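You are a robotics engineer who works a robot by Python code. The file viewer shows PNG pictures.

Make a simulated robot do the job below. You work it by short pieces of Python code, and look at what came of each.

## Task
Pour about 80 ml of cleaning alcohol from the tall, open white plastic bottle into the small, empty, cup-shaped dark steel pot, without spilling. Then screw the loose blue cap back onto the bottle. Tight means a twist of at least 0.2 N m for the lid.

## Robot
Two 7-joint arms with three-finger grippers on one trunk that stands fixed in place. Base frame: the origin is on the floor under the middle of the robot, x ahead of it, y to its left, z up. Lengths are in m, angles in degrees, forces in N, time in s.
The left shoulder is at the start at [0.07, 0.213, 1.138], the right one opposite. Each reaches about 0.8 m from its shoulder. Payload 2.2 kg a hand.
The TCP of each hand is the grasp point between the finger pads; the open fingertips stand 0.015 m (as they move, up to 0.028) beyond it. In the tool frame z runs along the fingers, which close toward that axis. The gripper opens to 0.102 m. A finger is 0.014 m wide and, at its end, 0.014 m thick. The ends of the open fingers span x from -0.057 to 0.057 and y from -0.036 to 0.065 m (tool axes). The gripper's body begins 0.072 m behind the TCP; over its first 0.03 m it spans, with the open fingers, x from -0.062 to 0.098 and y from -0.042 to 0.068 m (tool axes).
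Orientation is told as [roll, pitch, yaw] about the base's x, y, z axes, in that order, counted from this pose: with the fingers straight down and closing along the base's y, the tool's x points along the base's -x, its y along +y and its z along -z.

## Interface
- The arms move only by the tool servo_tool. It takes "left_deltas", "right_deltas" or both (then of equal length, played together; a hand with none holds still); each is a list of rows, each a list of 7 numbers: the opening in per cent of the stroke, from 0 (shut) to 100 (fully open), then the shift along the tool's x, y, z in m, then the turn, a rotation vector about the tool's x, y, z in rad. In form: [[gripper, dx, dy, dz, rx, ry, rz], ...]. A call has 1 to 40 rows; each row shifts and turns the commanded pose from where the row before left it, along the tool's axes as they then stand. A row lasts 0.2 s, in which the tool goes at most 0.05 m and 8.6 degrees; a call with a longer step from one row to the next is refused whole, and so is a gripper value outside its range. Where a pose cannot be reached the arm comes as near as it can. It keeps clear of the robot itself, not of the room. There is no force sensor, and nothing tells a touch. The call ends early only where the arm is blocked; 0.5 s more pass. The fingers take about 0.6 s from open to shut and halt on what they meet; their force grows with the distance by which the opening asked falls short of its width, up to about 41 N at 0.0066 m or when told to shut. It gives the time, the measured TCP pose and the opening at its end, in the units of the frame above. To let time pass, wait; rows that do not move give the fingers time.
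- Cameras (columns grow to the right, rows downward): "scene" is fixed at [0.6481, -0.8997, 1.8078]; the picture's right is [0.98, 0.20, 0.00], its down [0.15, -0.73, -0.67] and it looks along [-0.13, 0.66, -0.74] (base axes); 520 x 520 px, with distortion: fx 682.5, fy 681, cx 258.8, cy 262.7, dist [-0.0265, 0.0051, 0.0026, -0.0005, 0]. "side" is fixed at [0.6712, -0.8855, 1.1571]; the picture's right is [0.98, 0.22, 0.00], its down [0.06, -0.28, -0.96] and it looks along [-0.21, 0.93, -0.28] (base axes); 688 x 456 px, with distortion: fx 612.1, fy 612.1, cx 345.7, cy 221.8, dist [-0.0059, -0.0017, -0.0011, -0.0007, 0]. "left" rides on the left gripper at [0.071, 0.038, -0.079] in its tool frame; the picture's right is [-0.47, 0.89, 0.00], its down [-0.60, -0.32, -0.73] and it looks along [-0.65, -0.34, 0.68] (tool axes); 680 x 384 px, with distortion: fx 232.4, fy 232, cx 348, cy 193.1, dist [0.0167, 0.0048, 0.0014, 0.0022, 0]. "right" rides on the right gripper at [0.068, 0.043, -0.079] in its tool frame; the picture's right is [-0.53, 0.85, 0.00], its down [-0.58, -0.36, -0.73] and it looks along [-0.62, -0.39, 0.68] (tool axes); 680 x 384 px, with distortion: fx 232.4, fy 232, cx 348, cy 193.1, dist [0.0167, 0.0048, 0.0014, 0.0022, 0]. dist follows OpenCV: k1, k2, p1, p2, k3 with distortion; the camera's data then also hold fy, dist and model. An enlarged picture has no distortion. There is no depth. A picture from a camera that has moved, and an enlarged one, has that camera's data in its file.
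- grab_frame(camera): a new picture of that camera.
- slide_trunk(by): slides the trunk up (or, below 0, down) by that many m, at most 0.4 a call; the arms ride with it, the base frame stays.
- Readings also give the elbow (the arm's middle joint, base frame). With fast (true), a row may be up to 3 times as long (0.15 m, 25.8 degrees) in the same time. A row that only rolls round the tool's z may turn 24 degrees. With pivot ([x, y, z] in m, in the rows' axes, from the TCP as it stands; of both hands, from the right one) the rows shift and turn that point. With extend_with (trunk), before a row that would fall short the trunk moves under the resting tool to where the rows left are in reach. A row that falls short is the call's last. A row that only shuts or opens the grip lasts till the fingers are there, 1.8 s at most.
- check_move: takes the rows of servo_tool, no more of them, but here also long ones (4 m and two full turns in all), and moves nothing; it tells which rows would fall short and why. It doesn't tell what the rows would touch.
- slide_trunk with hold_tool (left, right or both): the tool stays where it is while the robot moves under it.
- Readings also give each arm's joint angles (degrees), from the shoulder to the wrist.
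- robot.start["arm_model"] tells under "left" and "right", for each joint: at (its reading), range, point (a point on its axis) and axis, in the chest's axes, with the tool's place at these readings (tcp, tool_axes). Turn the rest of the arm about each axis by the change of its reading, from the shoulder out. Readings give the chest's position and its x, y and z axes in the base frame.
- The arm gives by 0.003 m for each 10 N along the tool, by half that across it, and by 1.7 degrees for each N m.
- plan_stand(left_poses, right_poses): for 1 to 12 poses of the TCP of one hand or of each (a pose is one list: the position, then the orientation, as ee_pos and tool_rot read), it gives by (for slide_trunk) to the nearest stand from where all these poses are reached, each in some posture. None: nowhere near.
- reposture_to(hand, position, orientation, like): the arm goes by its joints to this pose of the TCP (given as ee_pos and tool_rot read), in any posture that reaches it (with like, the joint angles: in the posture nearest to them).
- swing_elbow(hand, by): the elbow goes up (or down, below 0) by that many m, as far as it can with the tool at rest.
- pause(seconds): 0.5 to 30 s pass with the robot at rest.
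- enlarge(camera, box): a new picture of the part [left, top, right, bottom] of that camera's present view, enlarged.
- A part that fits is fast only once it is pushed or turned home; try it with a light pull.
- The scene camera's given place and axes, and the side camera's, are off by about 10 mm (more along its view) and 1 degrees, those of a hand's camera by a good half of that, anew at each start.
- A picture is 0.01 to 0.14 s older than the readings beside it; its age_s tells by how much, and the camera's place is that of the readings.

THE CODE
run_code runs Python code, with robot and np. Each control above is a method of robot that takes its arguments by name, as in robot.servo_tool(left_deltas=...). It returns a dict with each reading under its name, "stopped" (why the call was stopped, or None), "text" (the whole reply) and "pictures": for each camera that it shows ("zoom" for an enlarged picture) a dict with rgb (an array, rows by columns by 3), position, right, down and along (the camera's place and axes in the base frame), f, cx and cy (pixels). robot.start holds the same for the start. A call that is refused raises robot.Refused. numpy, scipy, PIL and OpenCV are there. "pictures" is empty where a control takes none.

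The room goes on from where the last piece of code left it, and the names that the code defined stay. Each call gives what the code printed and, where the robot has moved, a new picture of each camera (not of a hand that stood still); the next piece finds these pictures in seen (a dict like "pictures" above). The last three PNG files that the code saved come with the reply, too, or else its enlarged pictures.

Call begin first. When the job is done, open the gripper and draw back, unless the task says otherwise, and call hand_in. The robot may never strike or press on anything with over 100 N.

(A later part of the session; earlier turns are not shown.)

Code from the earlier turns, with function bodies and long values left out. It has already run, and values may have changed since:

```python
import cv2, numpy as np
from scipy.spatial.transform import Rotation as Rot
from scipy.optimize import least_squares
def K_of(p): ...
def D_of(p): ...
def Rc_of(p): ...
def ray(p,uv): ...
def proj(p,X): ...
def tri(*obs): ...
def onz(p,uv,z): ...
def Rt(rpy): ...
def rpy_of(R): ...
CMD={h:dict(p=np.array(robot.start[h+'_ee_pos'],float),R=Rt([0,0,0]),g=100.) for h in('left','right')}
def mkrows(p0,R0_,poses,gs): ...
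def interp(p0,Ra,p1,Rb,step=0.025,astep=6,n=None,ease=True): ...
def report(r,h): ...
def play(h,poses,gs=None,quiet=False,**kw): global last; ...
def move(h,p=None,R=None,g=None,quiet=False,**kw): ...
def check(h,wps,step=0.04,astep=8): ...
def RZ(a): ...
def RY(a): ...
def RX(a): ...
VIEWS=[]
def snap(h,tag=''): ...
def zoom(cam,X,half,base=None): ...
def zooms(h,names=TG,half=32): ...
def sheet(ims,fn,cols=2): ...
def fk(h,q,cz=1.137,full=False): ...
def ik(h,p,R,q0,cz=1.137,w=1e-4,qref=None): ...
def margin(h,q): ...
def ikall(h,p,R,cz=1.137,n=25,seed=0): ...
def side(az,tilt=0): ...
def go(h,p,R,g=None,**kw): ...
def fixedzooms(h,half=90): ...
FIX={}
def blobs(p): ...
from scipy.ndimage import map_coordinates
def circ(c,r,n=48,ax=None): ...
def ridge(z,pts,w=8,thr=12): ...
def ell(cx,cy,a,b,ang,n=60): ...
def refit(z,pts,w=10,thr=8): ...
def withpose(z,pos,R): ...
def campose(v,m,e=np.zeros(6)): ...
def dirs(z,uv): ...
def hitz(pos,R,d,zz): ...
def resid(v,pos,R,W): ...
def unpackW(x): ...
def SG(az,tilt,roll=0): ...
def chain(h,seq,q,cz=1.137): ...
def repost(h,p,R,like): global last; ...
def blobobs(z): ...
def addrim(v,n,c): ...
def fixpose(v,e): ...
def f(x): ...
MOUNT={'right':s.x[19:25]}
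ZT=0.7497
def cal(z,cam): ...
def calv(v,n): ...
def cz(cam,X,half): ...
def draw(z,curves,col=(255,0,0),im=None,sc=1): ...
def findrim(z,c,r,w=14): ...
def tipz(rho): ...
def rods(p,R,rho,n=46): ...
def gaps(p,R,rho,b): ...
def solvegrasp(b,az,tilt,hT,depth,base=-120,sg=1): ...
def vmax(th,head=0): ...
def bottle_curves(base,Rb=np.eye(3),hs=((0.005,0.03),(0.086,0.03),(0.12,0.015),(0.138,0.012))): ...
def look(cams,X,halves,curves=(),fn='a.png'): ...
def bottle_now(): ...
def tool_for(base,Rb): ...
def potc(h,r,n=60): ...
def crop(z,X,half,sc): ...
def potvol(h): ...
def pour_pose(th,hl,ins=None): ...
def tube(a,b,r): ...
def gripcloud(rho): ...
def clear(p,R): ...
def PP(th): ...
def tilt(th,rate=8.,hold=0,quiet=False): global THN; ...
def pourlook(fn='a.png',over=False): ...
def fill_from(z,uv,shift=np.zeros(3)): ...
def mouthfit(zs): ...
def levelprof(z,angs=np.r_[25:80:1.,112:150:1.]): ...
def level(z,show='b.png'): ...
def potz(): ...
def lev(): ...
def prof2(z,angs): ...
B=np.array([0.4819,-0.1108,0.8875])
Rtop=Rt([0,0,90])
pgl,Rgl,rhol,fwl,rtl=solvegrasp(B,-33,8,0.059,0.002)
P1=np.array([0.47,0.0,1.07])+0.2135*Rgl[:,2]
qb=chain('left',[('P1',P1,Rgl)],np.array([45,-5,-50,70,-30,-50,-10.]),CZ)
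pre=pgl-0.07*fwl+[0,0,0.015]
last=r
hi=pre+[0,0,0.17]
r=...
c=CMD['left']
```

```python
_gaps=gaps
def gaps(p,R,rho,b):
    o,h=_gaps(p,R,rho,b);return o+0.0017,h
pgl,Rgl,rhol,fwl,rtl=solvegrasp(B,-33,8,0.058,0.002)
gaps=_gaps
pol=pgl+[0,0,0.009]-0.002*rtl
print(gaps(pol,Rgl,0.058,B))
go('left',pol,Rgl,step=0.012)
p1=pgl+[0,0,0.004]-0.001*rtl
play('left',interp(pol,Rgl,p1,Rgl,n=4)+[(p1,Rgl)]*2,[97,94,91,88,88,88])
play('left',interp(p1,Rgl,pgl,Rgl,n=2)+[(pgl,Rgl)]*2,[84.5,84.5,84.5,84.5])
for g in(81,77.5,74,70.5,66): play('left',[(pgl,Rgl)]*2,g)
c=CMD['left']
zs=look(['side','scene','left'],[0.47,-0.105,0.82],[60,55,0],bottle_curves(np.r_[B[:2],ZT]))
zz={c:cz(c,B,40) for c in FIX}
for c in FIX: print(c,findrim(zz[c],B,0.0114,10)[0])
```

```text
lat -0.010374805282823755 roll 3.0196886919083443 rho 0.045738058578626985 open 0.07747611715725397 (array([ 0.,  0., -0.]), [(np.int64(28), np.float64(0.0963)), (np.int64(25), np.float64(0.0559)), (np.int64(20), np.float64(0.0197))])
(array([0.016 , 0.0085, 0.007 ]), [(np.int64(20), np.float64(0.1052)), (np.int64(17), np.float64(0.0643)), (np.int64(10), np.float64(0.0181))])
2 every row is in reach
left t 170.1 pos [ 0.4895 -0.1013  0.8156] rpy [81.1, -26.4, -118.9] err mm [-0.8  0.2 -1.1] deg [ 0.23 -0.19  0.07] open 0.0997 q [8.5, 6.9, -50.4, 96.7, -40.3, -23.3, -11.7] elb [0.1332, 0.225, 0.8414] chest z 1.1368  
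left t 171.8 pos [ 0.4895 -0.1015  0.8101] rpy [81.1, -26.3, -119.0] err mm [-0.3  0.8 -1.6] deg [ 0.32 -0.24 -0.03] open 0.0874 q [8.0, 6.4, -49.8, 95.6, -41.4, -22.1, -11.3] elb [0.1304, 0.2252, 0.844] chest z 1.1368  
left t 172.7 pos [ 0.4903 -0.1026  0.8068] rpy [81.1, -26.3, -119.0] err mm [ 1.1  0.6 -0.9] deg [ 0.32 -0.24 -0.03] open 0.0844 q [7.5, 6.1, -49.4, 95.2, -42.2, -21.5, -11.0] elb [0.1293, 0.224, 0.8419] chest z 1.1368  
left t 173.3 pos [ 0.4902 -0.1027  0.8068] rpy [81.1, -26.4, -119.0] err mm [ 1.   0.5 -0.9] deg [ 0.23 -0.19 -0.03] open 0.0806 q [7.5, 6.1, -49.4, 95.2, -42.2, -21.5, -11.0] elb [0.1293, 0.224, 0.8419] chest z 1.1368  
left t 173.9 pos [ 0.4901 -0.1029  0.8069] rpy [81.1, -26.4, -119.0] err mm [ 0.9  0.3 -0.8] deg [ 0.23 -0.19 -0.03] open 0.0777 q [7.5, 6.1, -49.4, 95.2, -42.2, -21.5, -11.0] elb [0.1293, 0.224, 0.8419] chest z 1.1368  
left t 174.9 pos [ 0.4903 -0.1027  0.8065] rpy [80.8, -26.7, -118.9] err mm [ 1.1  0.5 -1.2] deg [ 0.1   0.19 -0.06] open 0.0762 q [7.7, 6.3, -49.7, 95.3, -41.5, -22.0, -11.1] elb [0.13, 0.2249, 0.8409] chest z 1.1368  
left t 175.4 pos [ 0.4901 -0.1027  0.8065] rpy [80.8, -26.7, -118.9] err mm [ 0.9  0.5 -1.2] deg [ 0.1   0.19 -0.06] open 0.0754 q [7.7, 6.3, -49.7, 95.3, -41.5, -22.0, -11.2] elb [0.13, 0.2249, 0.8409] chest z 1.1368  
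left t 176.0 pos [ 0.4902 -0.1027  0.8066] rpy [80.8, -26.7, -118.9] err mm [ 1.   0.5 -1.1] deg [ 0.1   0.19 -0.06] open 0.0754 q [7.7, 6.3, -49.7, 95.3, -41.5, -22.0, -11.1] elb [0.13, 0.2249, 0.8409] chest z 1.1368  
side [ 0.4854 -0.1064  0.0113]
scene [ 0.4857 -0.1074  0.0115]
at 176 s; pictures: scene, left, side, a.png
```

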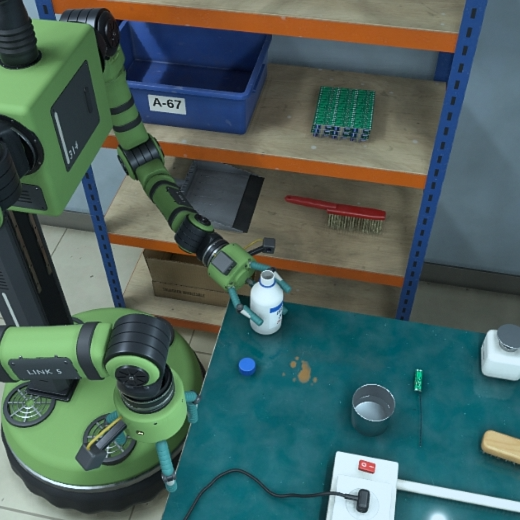

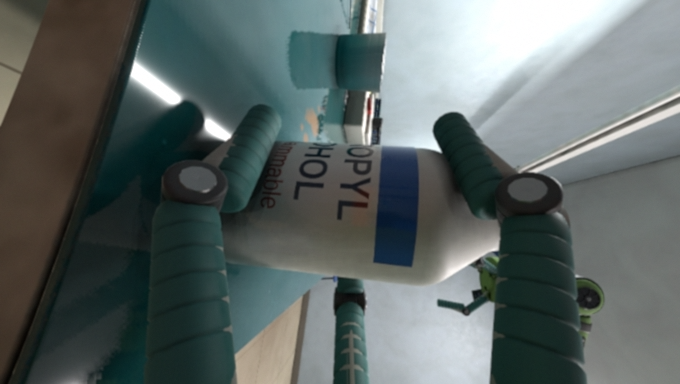

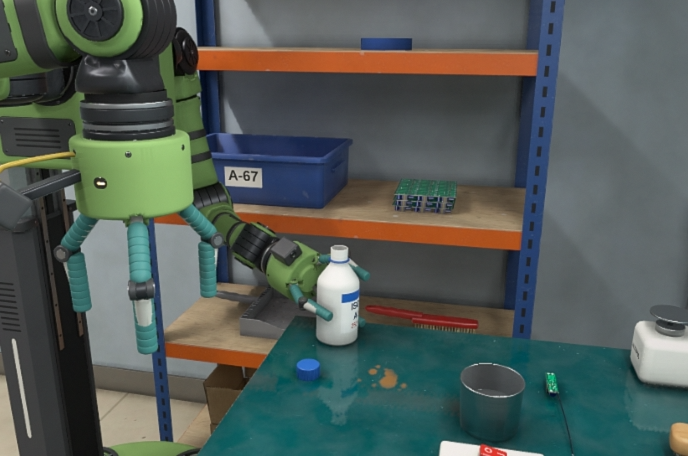

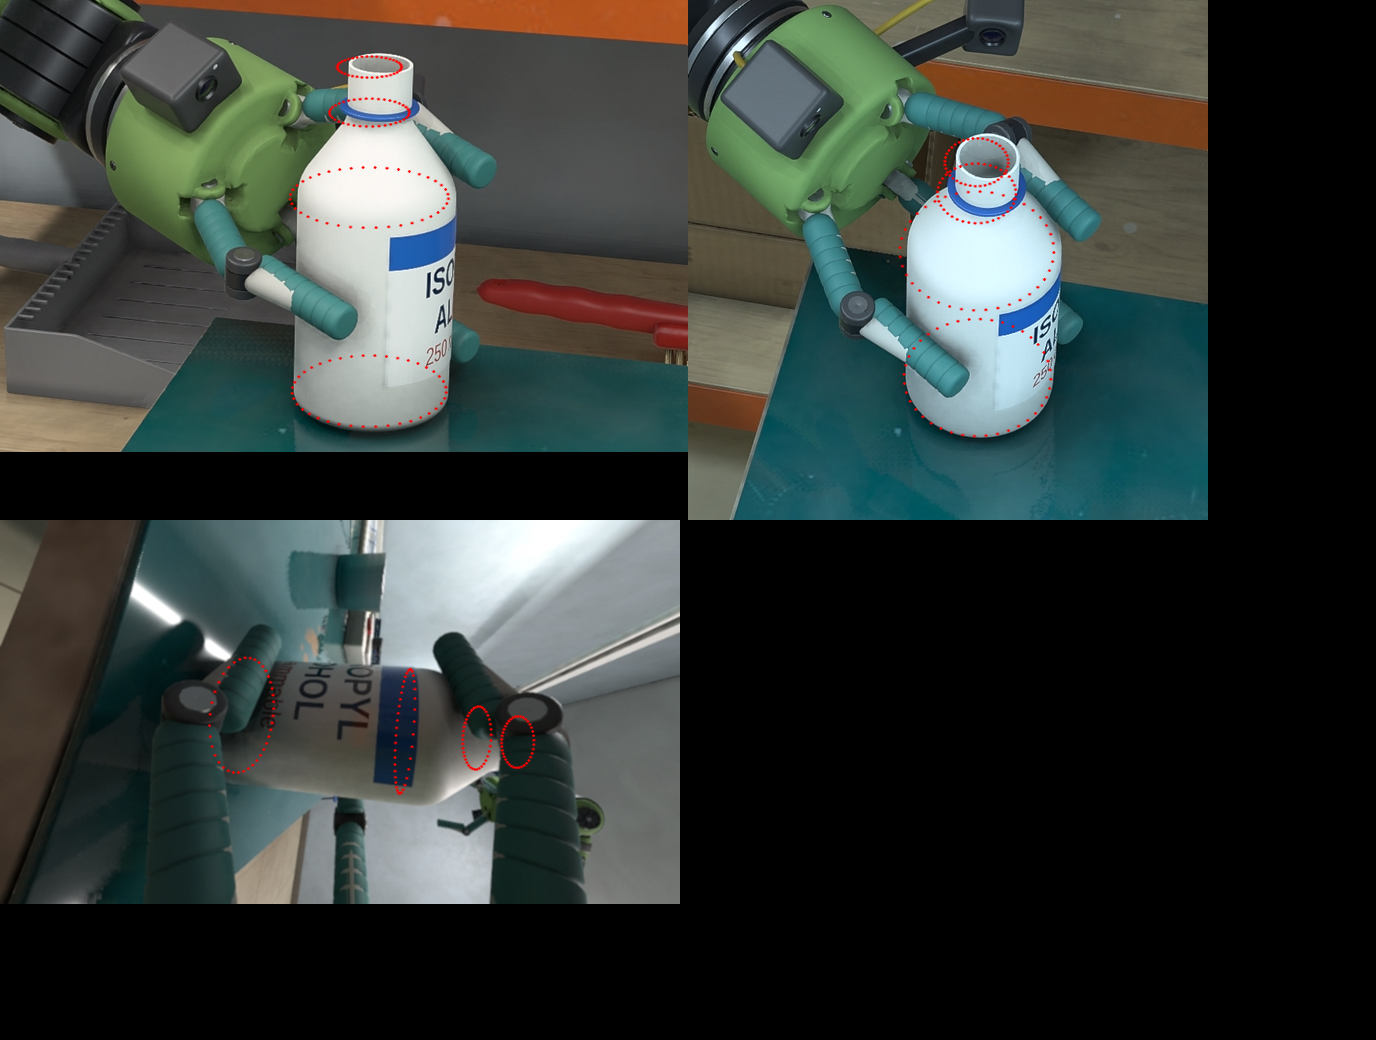

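```python
def mouth3(B):
    zs=[cz('side',B,38),cz('scene',B,44)];qs=[refit(z,proj(z,circ(B,0.0114,60)),w=12) for z in zs]
    def f(x):
        o=[]
        for z,q in zip(zs,qs):
            X=hitz(z['position'],Rc_of(z),dirs(z,q),x[2]);o+=list(np.linalg.norm(X[:,:2]-x[:2],axis=1)-0.0114)
        return np.array(o)*1000
    return least_squares(f,B,x_scale=1e-3,loss='soft_l1',f_scale=0.2).x
def base2(b0):
    # outline of the bottle's foot in the steep scene view, and its flanks in the side view
    out=[]
    z=cz('scene',np.r_[b0[:2],ZT+0.005],44);g=cv2.GaussianBlur(z['rgb'][...,0].astype(float),(0,0),1);pts=[]
    for a in np.radians(np.arange(-165,0,5)):
        rr=np.arange(0.022,0.038,0.0001);P=np.r_[b0[:2],ZT+0.0045]+rr[:,None]*[np.cos(a),np.sin(a),0];uv=proj(z,P)
        v=map_coordinates(g,[uv[:,1],uv[:,0]],order=1);pts.append(P[np.argmin(v[4:]-v[:-4])+2,:2])
    pts=np.array(pts);s=least_squares(lambda x:(np.linalg.norm(pts-x,axis=1)-0.030)*1000,b0[:2],x_scale=1e-3,loss='soft_l1',f_scale=0.2);return s.x,np.std(s.fun)
M=mouth3(np.array([0.4856,-0.1072,0.888]));b2=base2(B);print(M,b2)
axv=M-np.r_[b2[0],ZT+0.0045];axv/=np.linalg.norm(axv);print('tilt',np.degrees(axv[:2]),'along pair dir',np.degrees(axv@-rtl),np.degrees(axv@fwl))
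```

```text
[ 0.4857 -0.108   0.888 ] (array([ 0.483 , -0.1109]), np.float64(0.1407555946311772))
tilt [1.1653 1.2252] along pair dir 1.662258803968547 0.31000081025878423
at 176 s; pictures: 296_zoom.png, 297_zoom.png, 298_zoom.png
```

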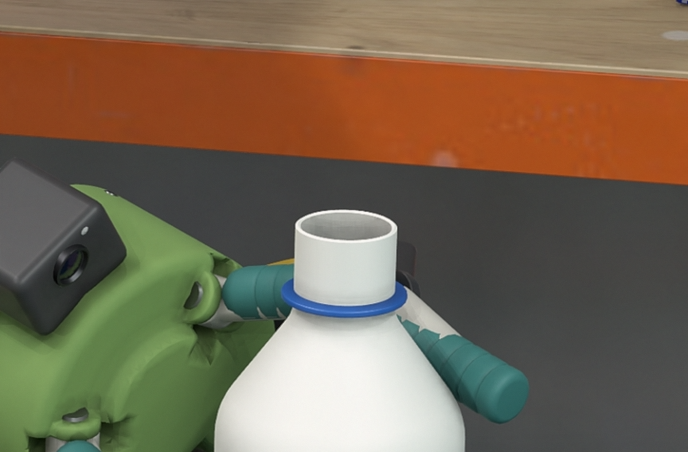

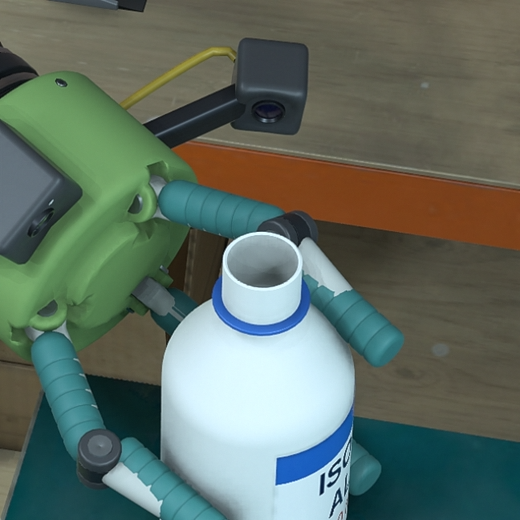

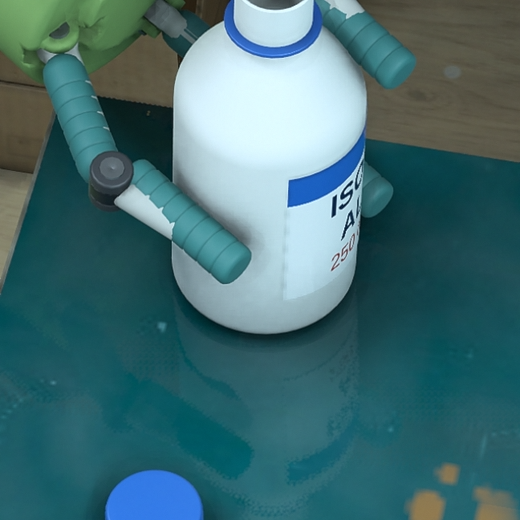

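```python
def turn_about(h,piv,rv,n=5):
    c=CMD[h];Q=Rot.from_rotvec(rv).as_matrix();return move(h,piv+Q@(c['p']-piv),Q@c['R'],n=n)
rv=np.cross(axv,[0,0,1.])*1.05
turn_about('left',np.r_[b2[0],ZT]-0.027*rtl,rv)
M=mouth3(np.array([0.483,-0.111,0.8875]));b2=base2(B);print(M,b2)
axv=M-np.r_[b2[0],ZT+0.0045];axv/=np.linalg.norm(axv);print('tilt',np.degrees(axv[:2]))
CAP=np.array([0.4700,-0.2202,ZT])
def capc(c,r=0.0143,H=0.0148): return [circ(c,r,36),circ(c+[0,0,H],r,36)]
sheet([draw(crop(cz('side',CAP,38),CAP+[0,0,0.007],110,3),capc(CAP)),draw(crop(cz('scene',CAP,44),CAP+[0,0,0.007],95,3.5),capc(CAP)),draw(crop(calv(VIEWS[7],'cap'),CAP+[0,0,0.007],160,2),capc(CAP))],'a.png',3)
```

```text
left t 177.3 pos [ 0.488  -0.1037  0.8075] rpy [81.5, -24.9, -119.1] err mm [0.  0.8 0.3] deg [ 0.08 -0.01  0.05] open 0.0754 q [6.9, 5.4, -49.2, 94.8, -44.1, -21.2, -11.5] elb [0.1243, 0.2214, 0.8401] chest z 1.1368  
[ 0.4823 -0.1115  0.8875] (array([ 0.4826, -0.1126]), np.float64(0.11553459604095674))
tilt [-0.1338  0.4504]
at 177 s; pictures: scene, side, a.png
```

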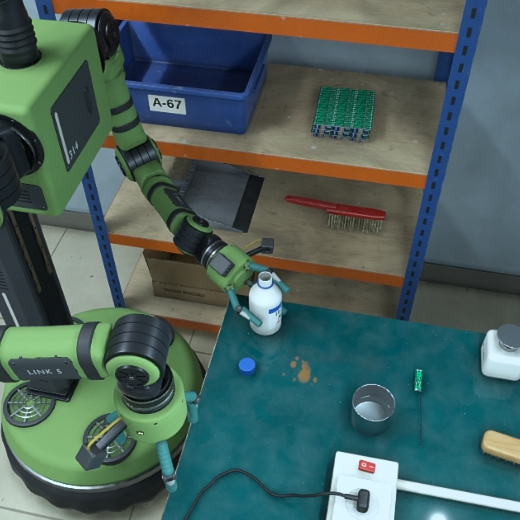

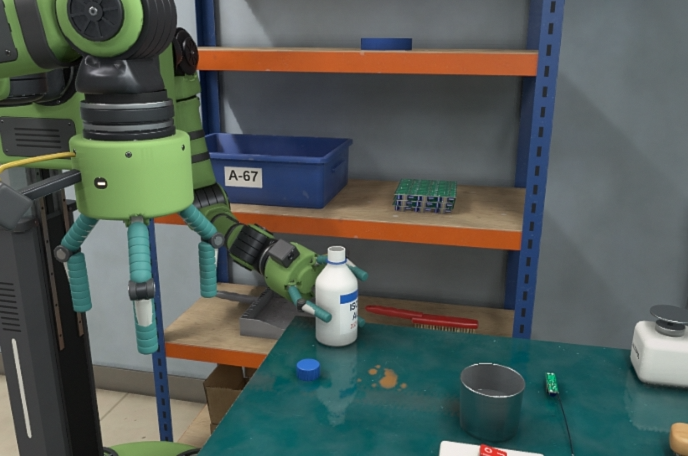

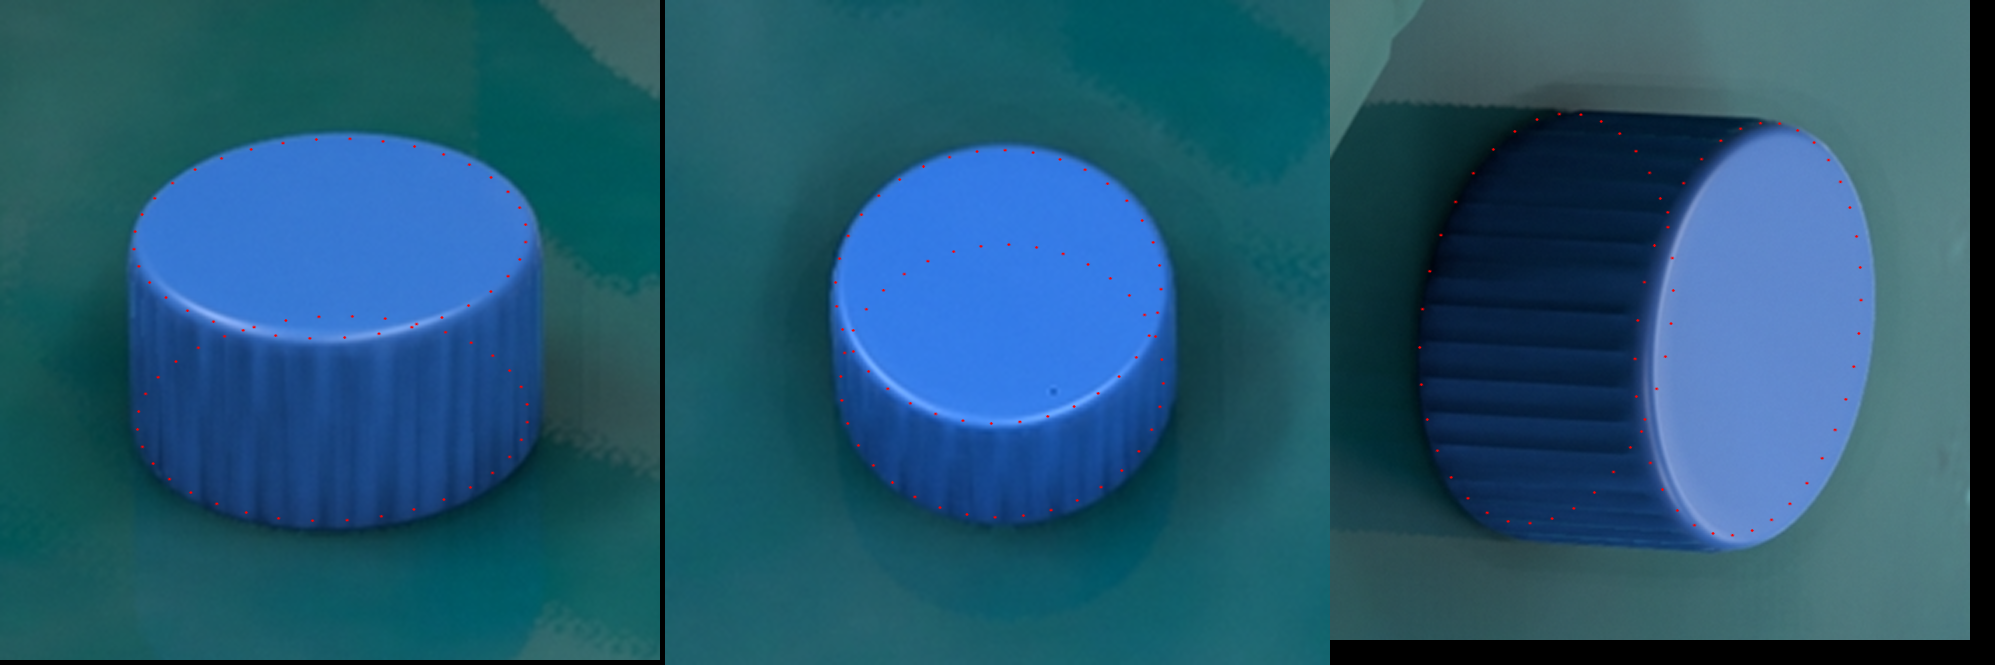

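```python
CAP=np.array([0.4704,-0.2203,ZT])
Rc=Rt([0,0,180])
go('right',[0.47,-0.34,0.95],Rt([0,0,135]),g=55)
go('right',[CAP[0],CAP[1]-0.01,0.90],Rc)
go('right',[CAP[0],CAP[1],0.805],Rc)
c=CMD['right']
zs=look(['side','scene','right'],CAP+[0,0,0.03],[55,50,0],capc(CAP,0.015,0.015)+[r[::5] for r in rods(c['p'],c['R'],last['right_opening']/2+0.008)])
```

```text
6 every row is in reach
right t 180.0 pos [ 0.4703 -0.3407  0.9496] rpy [0.2, -0.1, 134.9] err mm [ 0.3 -0.7 -0.4] deg [-0.07  0.21 -0.1 ] open 0.0538 q [88.2, 64.5, -82.7, 98.9, 90.2, -95.9, -100.5] elb [0.2236, -0.4703, 1.1357] chest z 1.1369  
6 every row is in reach
right t 182.8 pos [ 0.4705 -0.2303  0.9014] rpy [0.2, 0.2, 179.9] err mm [0.1 0.  1.4] deg [-0.2 -0.2 -0.1] open 0.0538 q [83.8, 51.9, -86.4, 104.6, 85.7, -89.7, -127.3] elb [0.2761, -0.434, 1.1167] chest z 1.1378  
3 every row is in reach
right t 184.4 pos [ 0.4692 -0.2196  0.805 ] rpy [0.2, 0.2, 179.9] err mm [-1.2  0.7  0. ] deg [-0.2 -0.2 -0.1] open 0.0538 q [74.3, 48.5, -91.3, 100.2, 77.0, -79.1, -126.9] elb [0.2824, -0.4214, 1.0791] chest z 1.1379
at 184 s; pictures: scene, right, side, a.png
```

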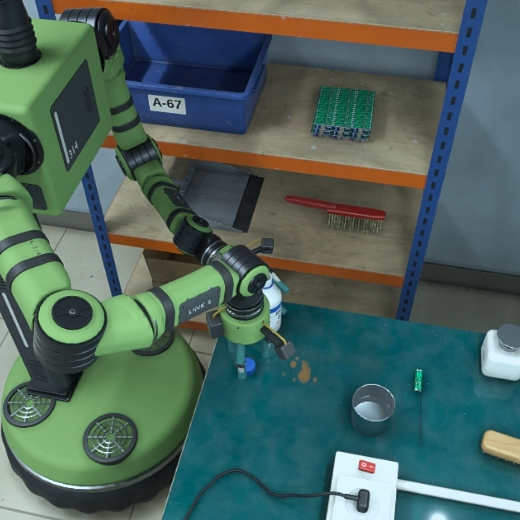

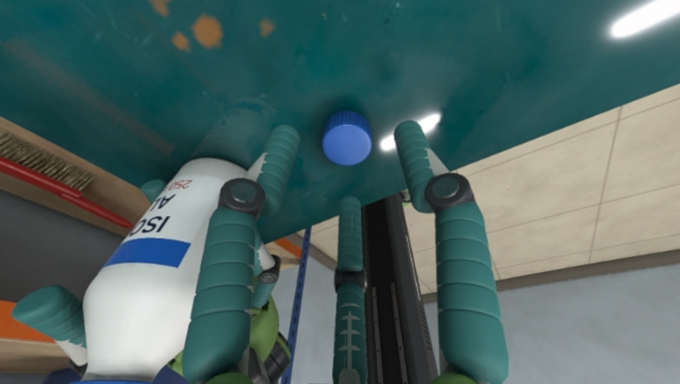

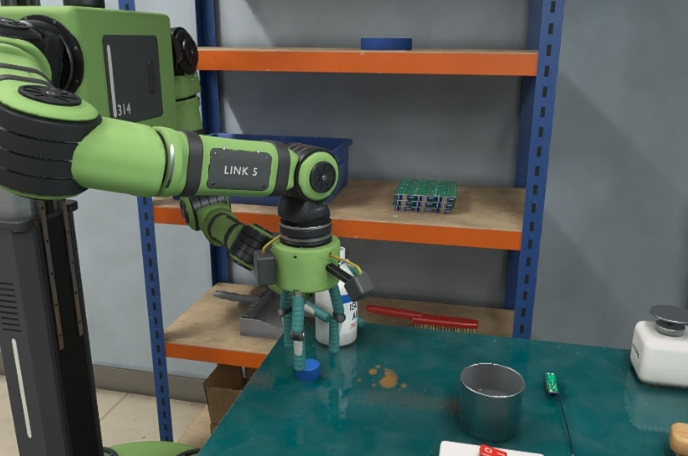

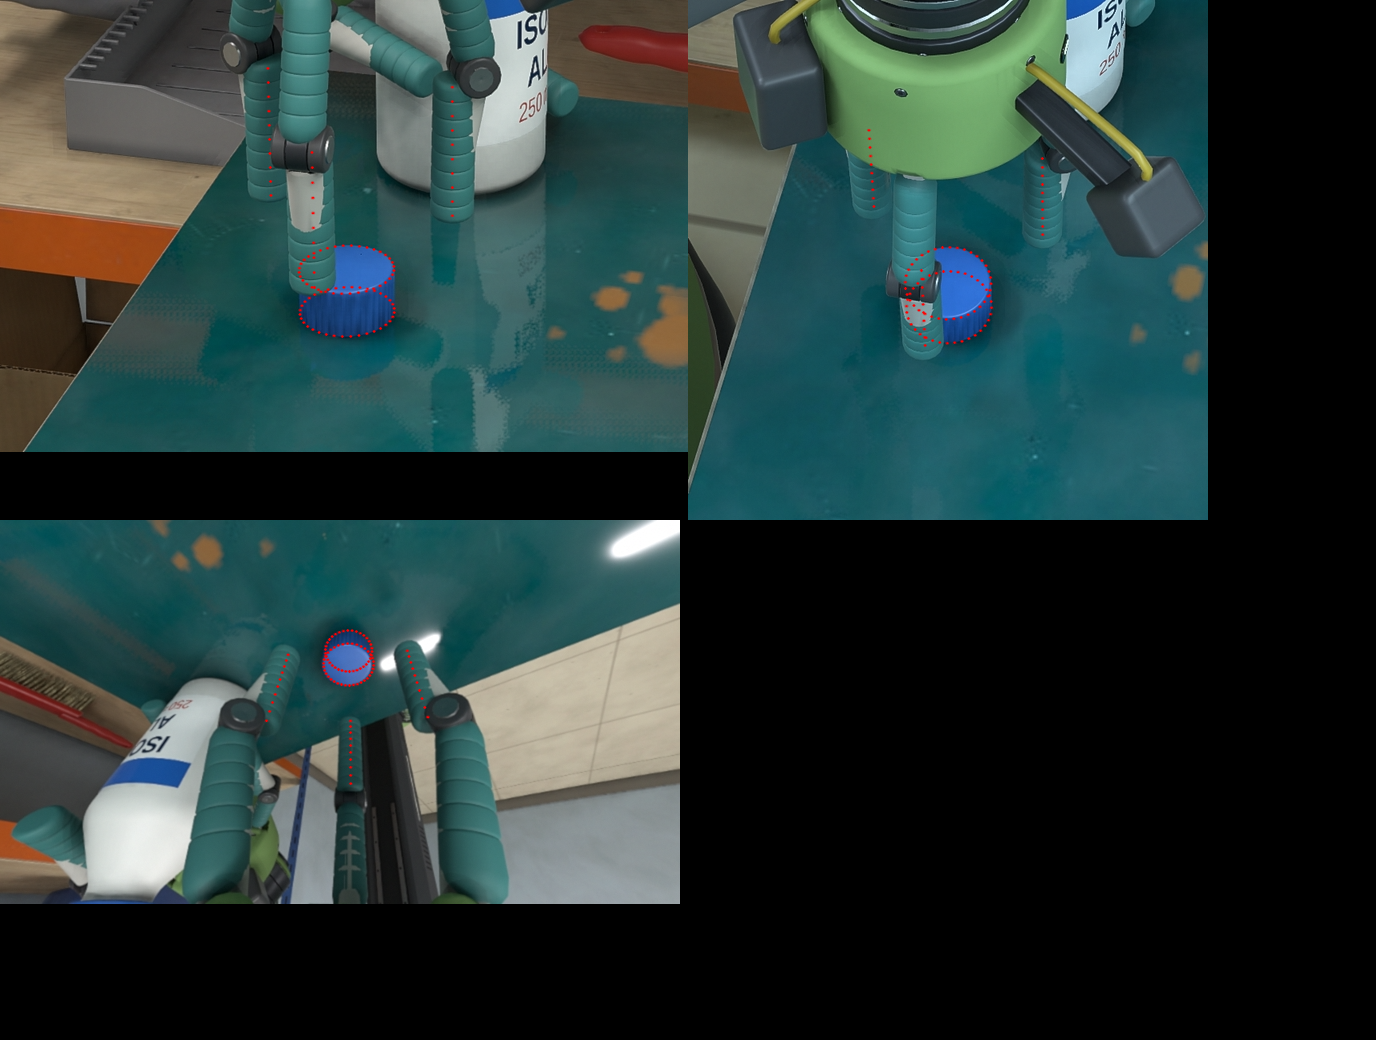

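```python
pc=np.array([CAP[0]+0.0004,CAP[1],ZT+0.0298])
move('right',pc,Rc,g=44,n=8)
for g in(38,34,30.5,27,23.5,20): play('right',[(pc,Rc)]*2,g)
c=CMD['right']
zs=look(['side','scene','right'],CAP+[0,0,0.012],[38,44,60],capc(CAP,0.015,0.015))
```

```text
right t 186.4 pos [ 0.4697 -0.2215  0.7798] rpy [0.2, 0.2, 179.9] err mm [-1.1 -1.2  0.3] deg [-0.2 -0.2 -0.1] open 0.0428 q [71.6, 47.4, -92.1, 97.8, 75.0, -76.4, -127.4] elb [0.2846, -0.416, 1.0627] chest z 1.1379  
right t 187.2 pos [ 0.4694 -0.2214  0.78  ] rpy [0.2, 0.2, 179.9] err mm [-1.4 -1.1  0.5] deg [-0.2 -0.2 -0.1] open 0.0366 q [71.6, 47.5, -92.1, 97.9, 74.9, -76.4, -127.3] elb [0.2846, -0.416, 1.0627] chest z 1.1379  
right t 188.6 pos [ 0.4697 -0.2213  0.7798] rpy [-0.3, 0.2, 179.9] err mm [-1.1 -1.   0.3] deg [ 0.3 -0.2 -0.1] open 0.0324 q [71.5, 47.6, -91.9, 97.8, 75.3, -76.1, -127.8] elb [0.2834, -0.4185, 1.0675] chest z 1.1379  
right t 189.2 pos [ 0.4697 -0.2212  0.78  ] rpy [-0.2, -0.3, 179.8] err mm [-1.1 -0.9  0.5] deg [ 0.2  0.3 -0.2] open 0.0296 q [71.6, 47.3, -91.9, 97.3, 75.7, -76.5, -128.0] elb [0.2847, -0.4166, 1.0639] chest z 1.1379  
right t 189.8 pos [ 0.4695 -0.221   0.7803] rpy [-0.2, -0.2, 179.8] err mm [-1.3 -0.7  0.8] deg [ 0.2  0.2 -0.2] open 0.0266 q [71.6, 47.3, -91.9, 97.4, 75.7, -76.5, -128.0] elb [0.2847, -0.4166, 1.0639] chest z 1.1379  
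right t 190.6 pos [ 0.4702 -0.2216  0.7801] rpy [-0.2, -0.2, 179.8] err mm [-0.6 -1.3  0.6] deg [ 0.2  0.2 -0.2] open 0.0263 q [71.6, 47.3, -91.9, 97.1, 75.7, -76.5, -128.2] elb [0.2838, -0.4152, 1.0657] chest z 1.1379  
right t 191.2 pos [ 0.4701 -0.2216  0.7801] rpy [-0.2, -0.2, 179.8] err mm [-0.7 -1.3  0.6] deg [ 0.2  0.2 -0.2] open 0.0263 q [71.6, 47.3, -91.9, 97.2, 75.7, -76.5, -128.1] elb [0.287, -0.4166, 1.0655] chest z 1.1379
at 191 s; pictures: scene, right, side, a.png
```

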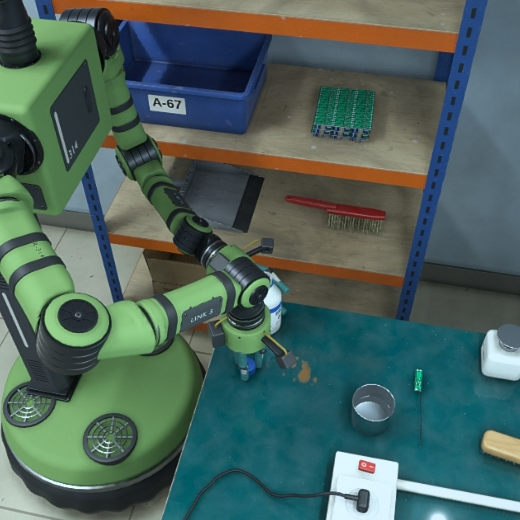

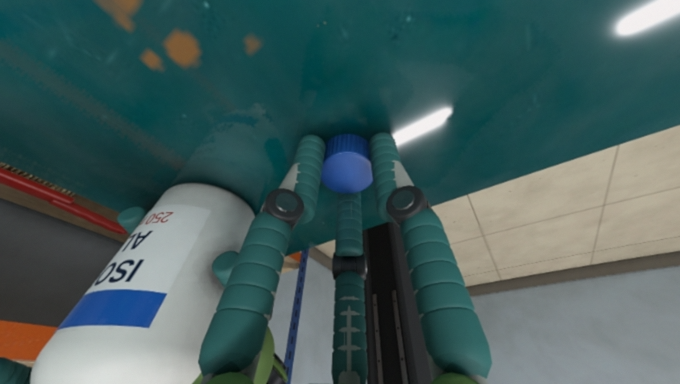

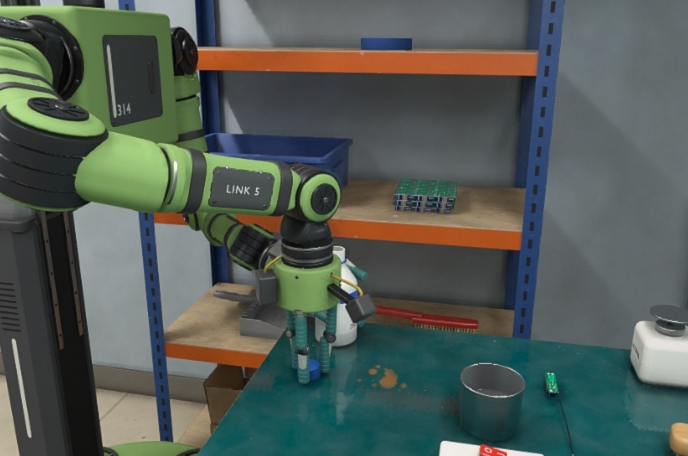

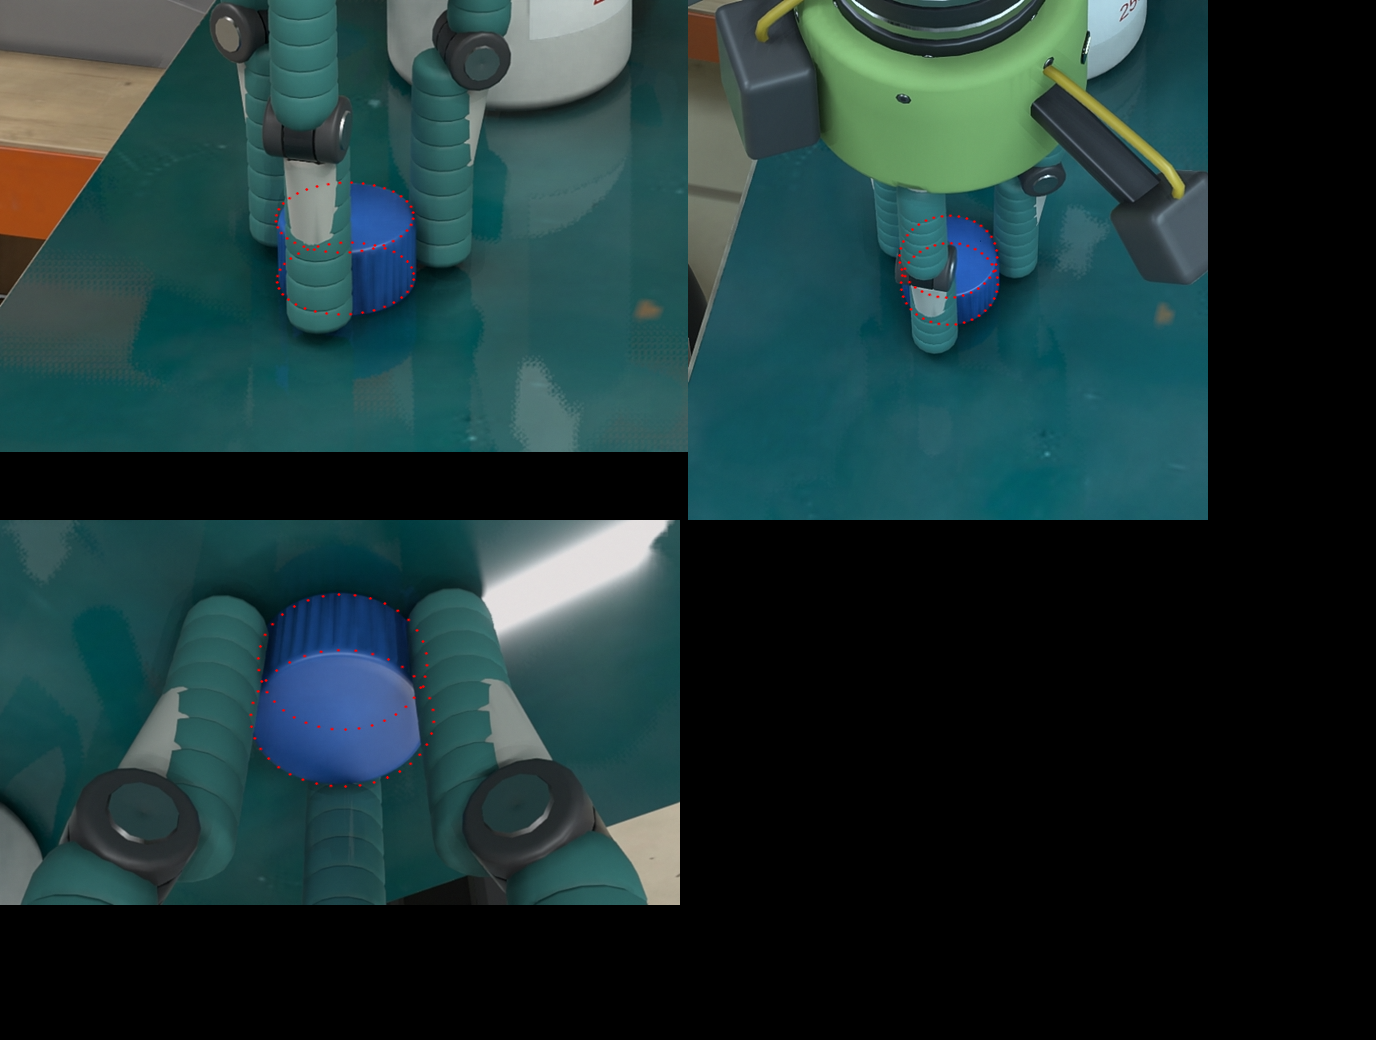

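```python
CO=pc[2]-ZT   # TCP over the cap's lower edge
move('right',pc+[0,0,0.03],n=5)
go('right',[pc[0],pc[1],M[2]+CO+0.025],Rc)
YAW=220.
go('right',[M[0],M[1],M[2]+CO+0.025],Rt([0,0,YAW]))
move('right',[M[0],M[1],M[2]+CO+0.008],n=5)
def caplook(fn='a.png',over=True):
    c=CMD['right'];cb=c['p']+c['R'][:,2]*CO
    cur=capc(cb,0.015,0.015)+[circ(M,0.012,36)] if over else []
    zs=[crop(cz('side',M,38),M+[0,0,0.002],170,2),crop(cz('scene',M,44),M+[0,0,0.002],150,2.2),cz('right',cb,55)]
    sheet([draw(z,cur) for z in zs],fn);return zs
zs=caplook()
```

```text
right t 192.7 pos [ 0.4705 -0.2189  0.8096] rpy [-0.2, -0.3, 179.8] err mm [-0.3  1.4  0.1] deg [ 0.2  0.3 -0.2] open 0.0263 q [75.4, 48.4, -91.8, 99.7, 78.5, -79.2, -127.3] elb [0.283, -0.42, 1.0814] chest z 1.1378  
4 every row is in reach
right t 194.7 pos [ 0.4699 -0.2207  0.9427] rpy [-0.2, -0.2, 179.8] err mm [-0.9 -0.4  0.4] deg [ 0.2  0.2 -0.2] open 0.0263 q [88.4, 50.6, -84.9, 104.5, 90.3, -94.0, -126.1] elb [0.2845, -0.4281, 1.1359] chest z 1.1404  
6 every row is in reach
right t 197.2 pos [ 0.4813 -0.1113  0.9424] rpy [0.3, 0.2, -140.2] err mm [-1.   0.2  0.1] deg [-0.1  -0.35 -0.2 ] open 0.0263 q [88.1, 32.5, -84.5, 98.0, 88.7, -94.7, -154.5] elb [0.3384, -0.3512, 1.133] chest z 1.1403  
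right t 198.6 pos [ 0.4821 -0.1112  0.9265] rpy [0.3, 0.2, -140.2] err mm [-0.2  0.3  1.2] deg [-0.1  -0.35 -0.2 ] open 0.0263 q [86.4, 32.7, -85.3, 98.3, 87.1, -93.1, -154.4] elb [0.3383, -0.3506, 1.1261] chest z 1.1403
at 199 s; pictures: scene, right, side, a.png
```

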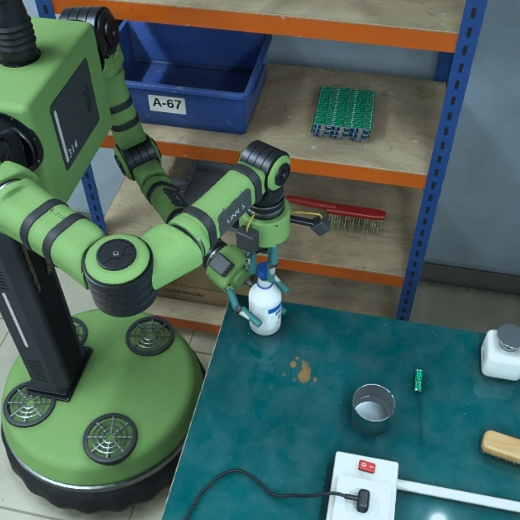

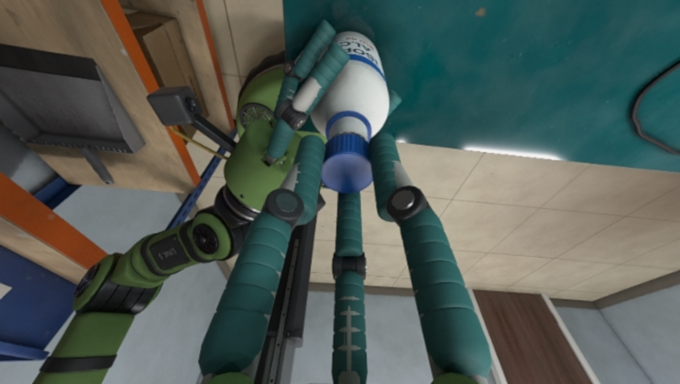

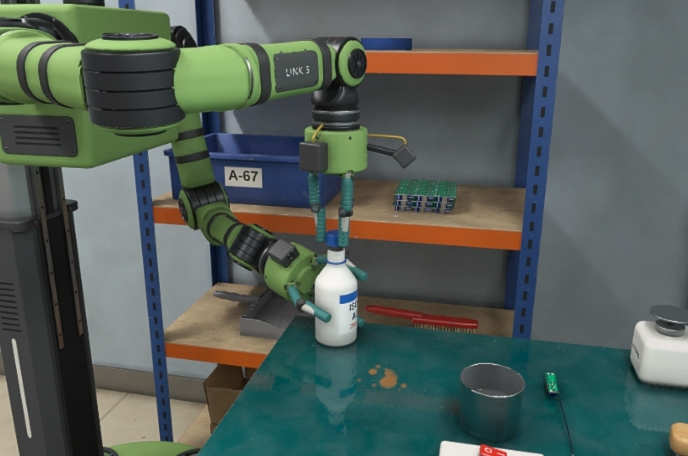

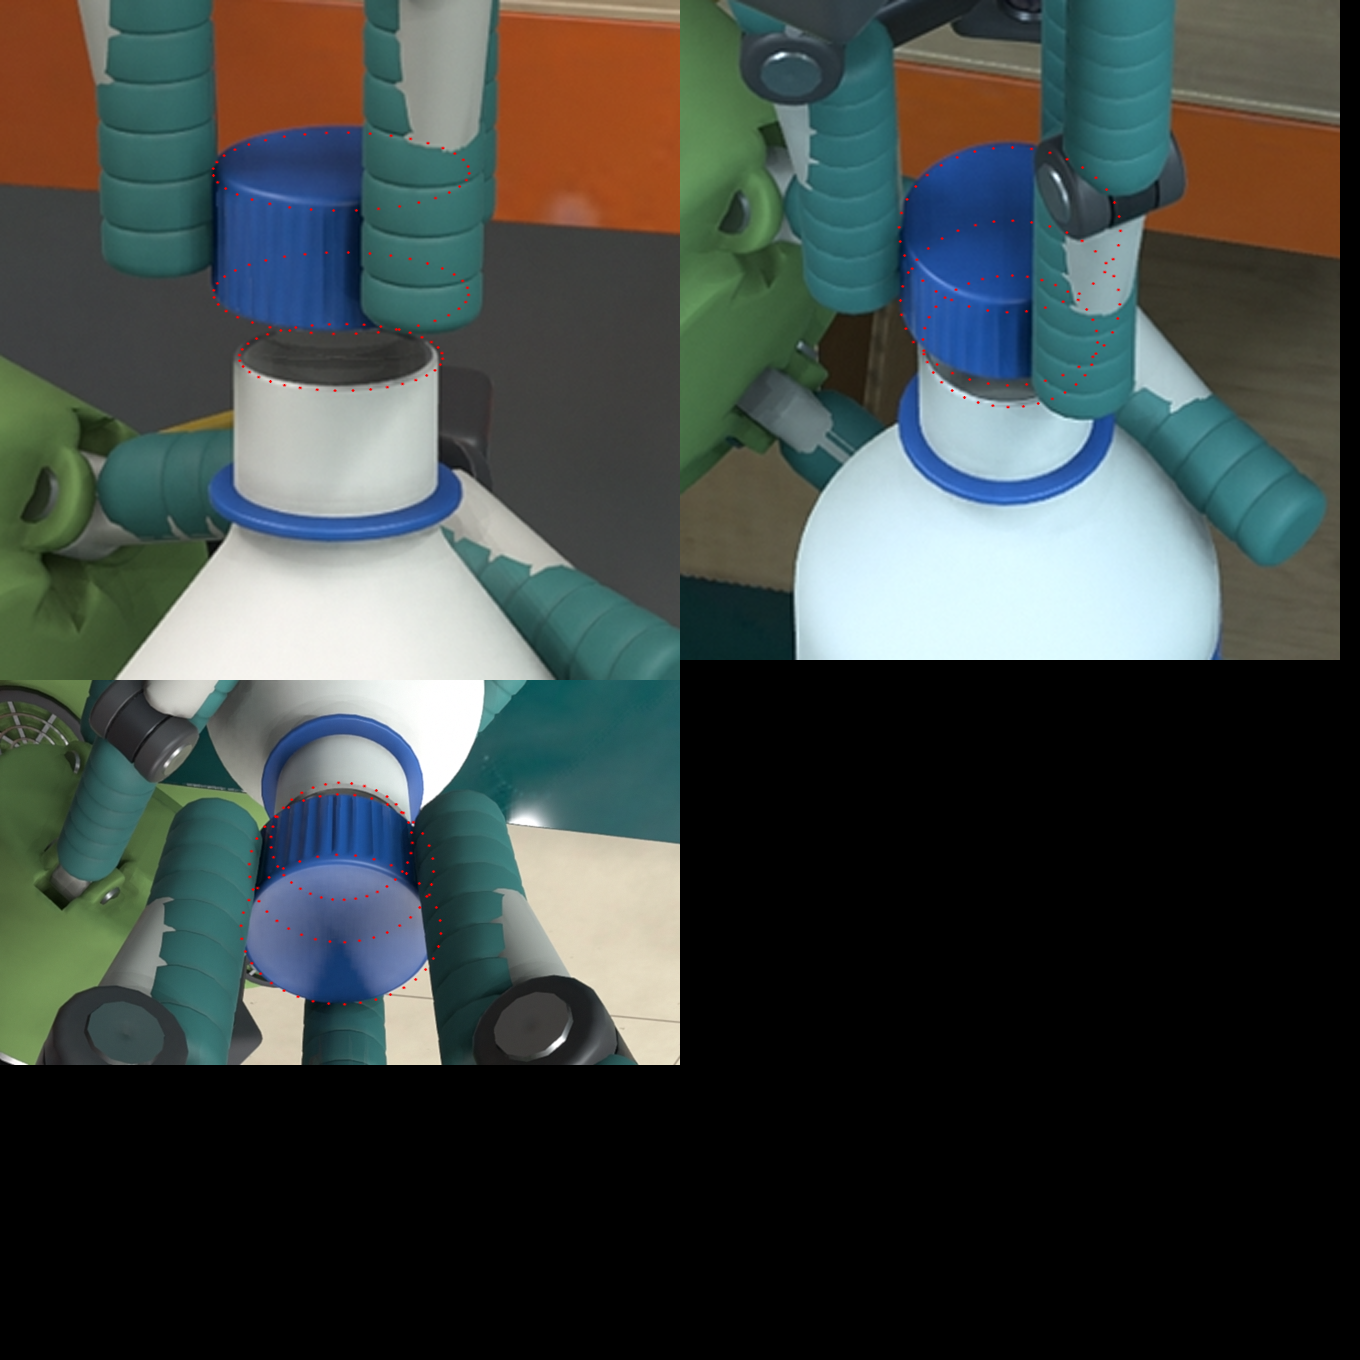

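```python
M=M+[-0.0005,0.0003,0]
def capedge(z=None,angs=None):
    z=z or cz('side',M,38);a=z['rgb'].astype(float);g=cv2.GaussianBlur(a[...,0],(0,0),0.7);bl=cv2.GaussianBlur(a[...,2]-a[...,1],(0,0),0.7);o=[]
    hs=np.arange(0.1215,0.150,0.00005)
    for t in np.radians(np.arange(-115,-35,3)):
        P=np.c_[np.full(len(hs),M[0]+0.0149*np.cos(t)),np.full(len(hs),M[1]+0.0149*np.sin(t)),ZT+hs];uv=proj(z,P)
        v=map_coordinates(g,[uv[:,1],uv[:,0]],order=1);b=map_coordinates(bl,[uv[:,1],uv[:,0]],order=1)
        d=v[8:]-v[:-8];k=d.argmin()
        if d[k]<-30 and b[min(k+30,len(b)-1)]>25: o.append(hs[k+4])
    return (round(float(np.median(o))*1000,2),len(o)) if o else None
def capmove(h,yaw=None,n=3,dxy=(0,0),g=None):
    global YAW,HC
    yaw=YAW if yaw is None else yaw
    c=CMD['right'];p0=c['p'].copy();p1=np.array([M[0]+dxy[0],M[1]+dxy[1],ZT+h+CO])
    ps=[(p0+(p1-p0)*k/n,Rt([0,0,YAW+(yaw-YAW)*k/n])) for k in range(1,n+1)]
    r=play('right',ps,g,quiet=True);YAW=yaw;HC=h
    e=np.degrees(Rot.from_matrix(Rt(r['right_tool_rot'])@c['R'].T).as_rotvec())
    el=np.degrees(Rot.from_matrix(Rt(r['left_tool_rot'])@CMD['left']['R'].T).as_rotvec())
    print('cmd h',round(h*1000,1),'yaw',yaw,'edge',capedge(),'err',np.round((np.array(r['right_ee_pos'])-c['p'])*1000,1),np.round(e,1),'open',r['right_opening'],'q7',r['right_joint angles'][6],'| left',np.round((np.array(r['left_ee_pos'])-CMD['left']['p'])*1000,1),np.round(el,1),r['left_opening'])
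    return r
for h in(0.140,0.137,0.135,0.133): capmove(h)
zs=caplook(over=False)
```

```text
cmd h 140.0 yaw 220.0 edge (138.75, 17) err [-0.9  0.3 -0.9] [-0.1 -0.3 -0.2] open 0.0263 q7 -154.2 | left [-0.5  0.9  0.7] [ 0.1 -0.   0. ] 0.0754
cmd h 137.0 yaw 220.0 edge (136.35, 17) err [-1.4  0.3  0.2] [-0.1 -0.3 -0.2] open 0.0263 q7 -154.4 | left [-0.5  1.   0.6] [-0.2  0.1  0.1] 0.0754
cmd h 135.0 yaw 220.0 edge (134.8, 17) err [-0.6 -0.5  0.1] [-0.1 -0.3 -0.2] open 0.0263 q7 -154.3 | left [-0.5  1.   0.7] [-0.2  0.1  0.1] 0.0754
cmd h 133.0 yaw 220.0 edge (132.15, 17) err [-0.8  1.4 -1. ] [-0.2 -0.3 -0.2] open 0.0263 q7 -154.3 | left [-0.5  1.1  0.7] [-0.3  0.1  0.2] 0.0754
at 202 s; pictures: scene, right, side, a.png
```

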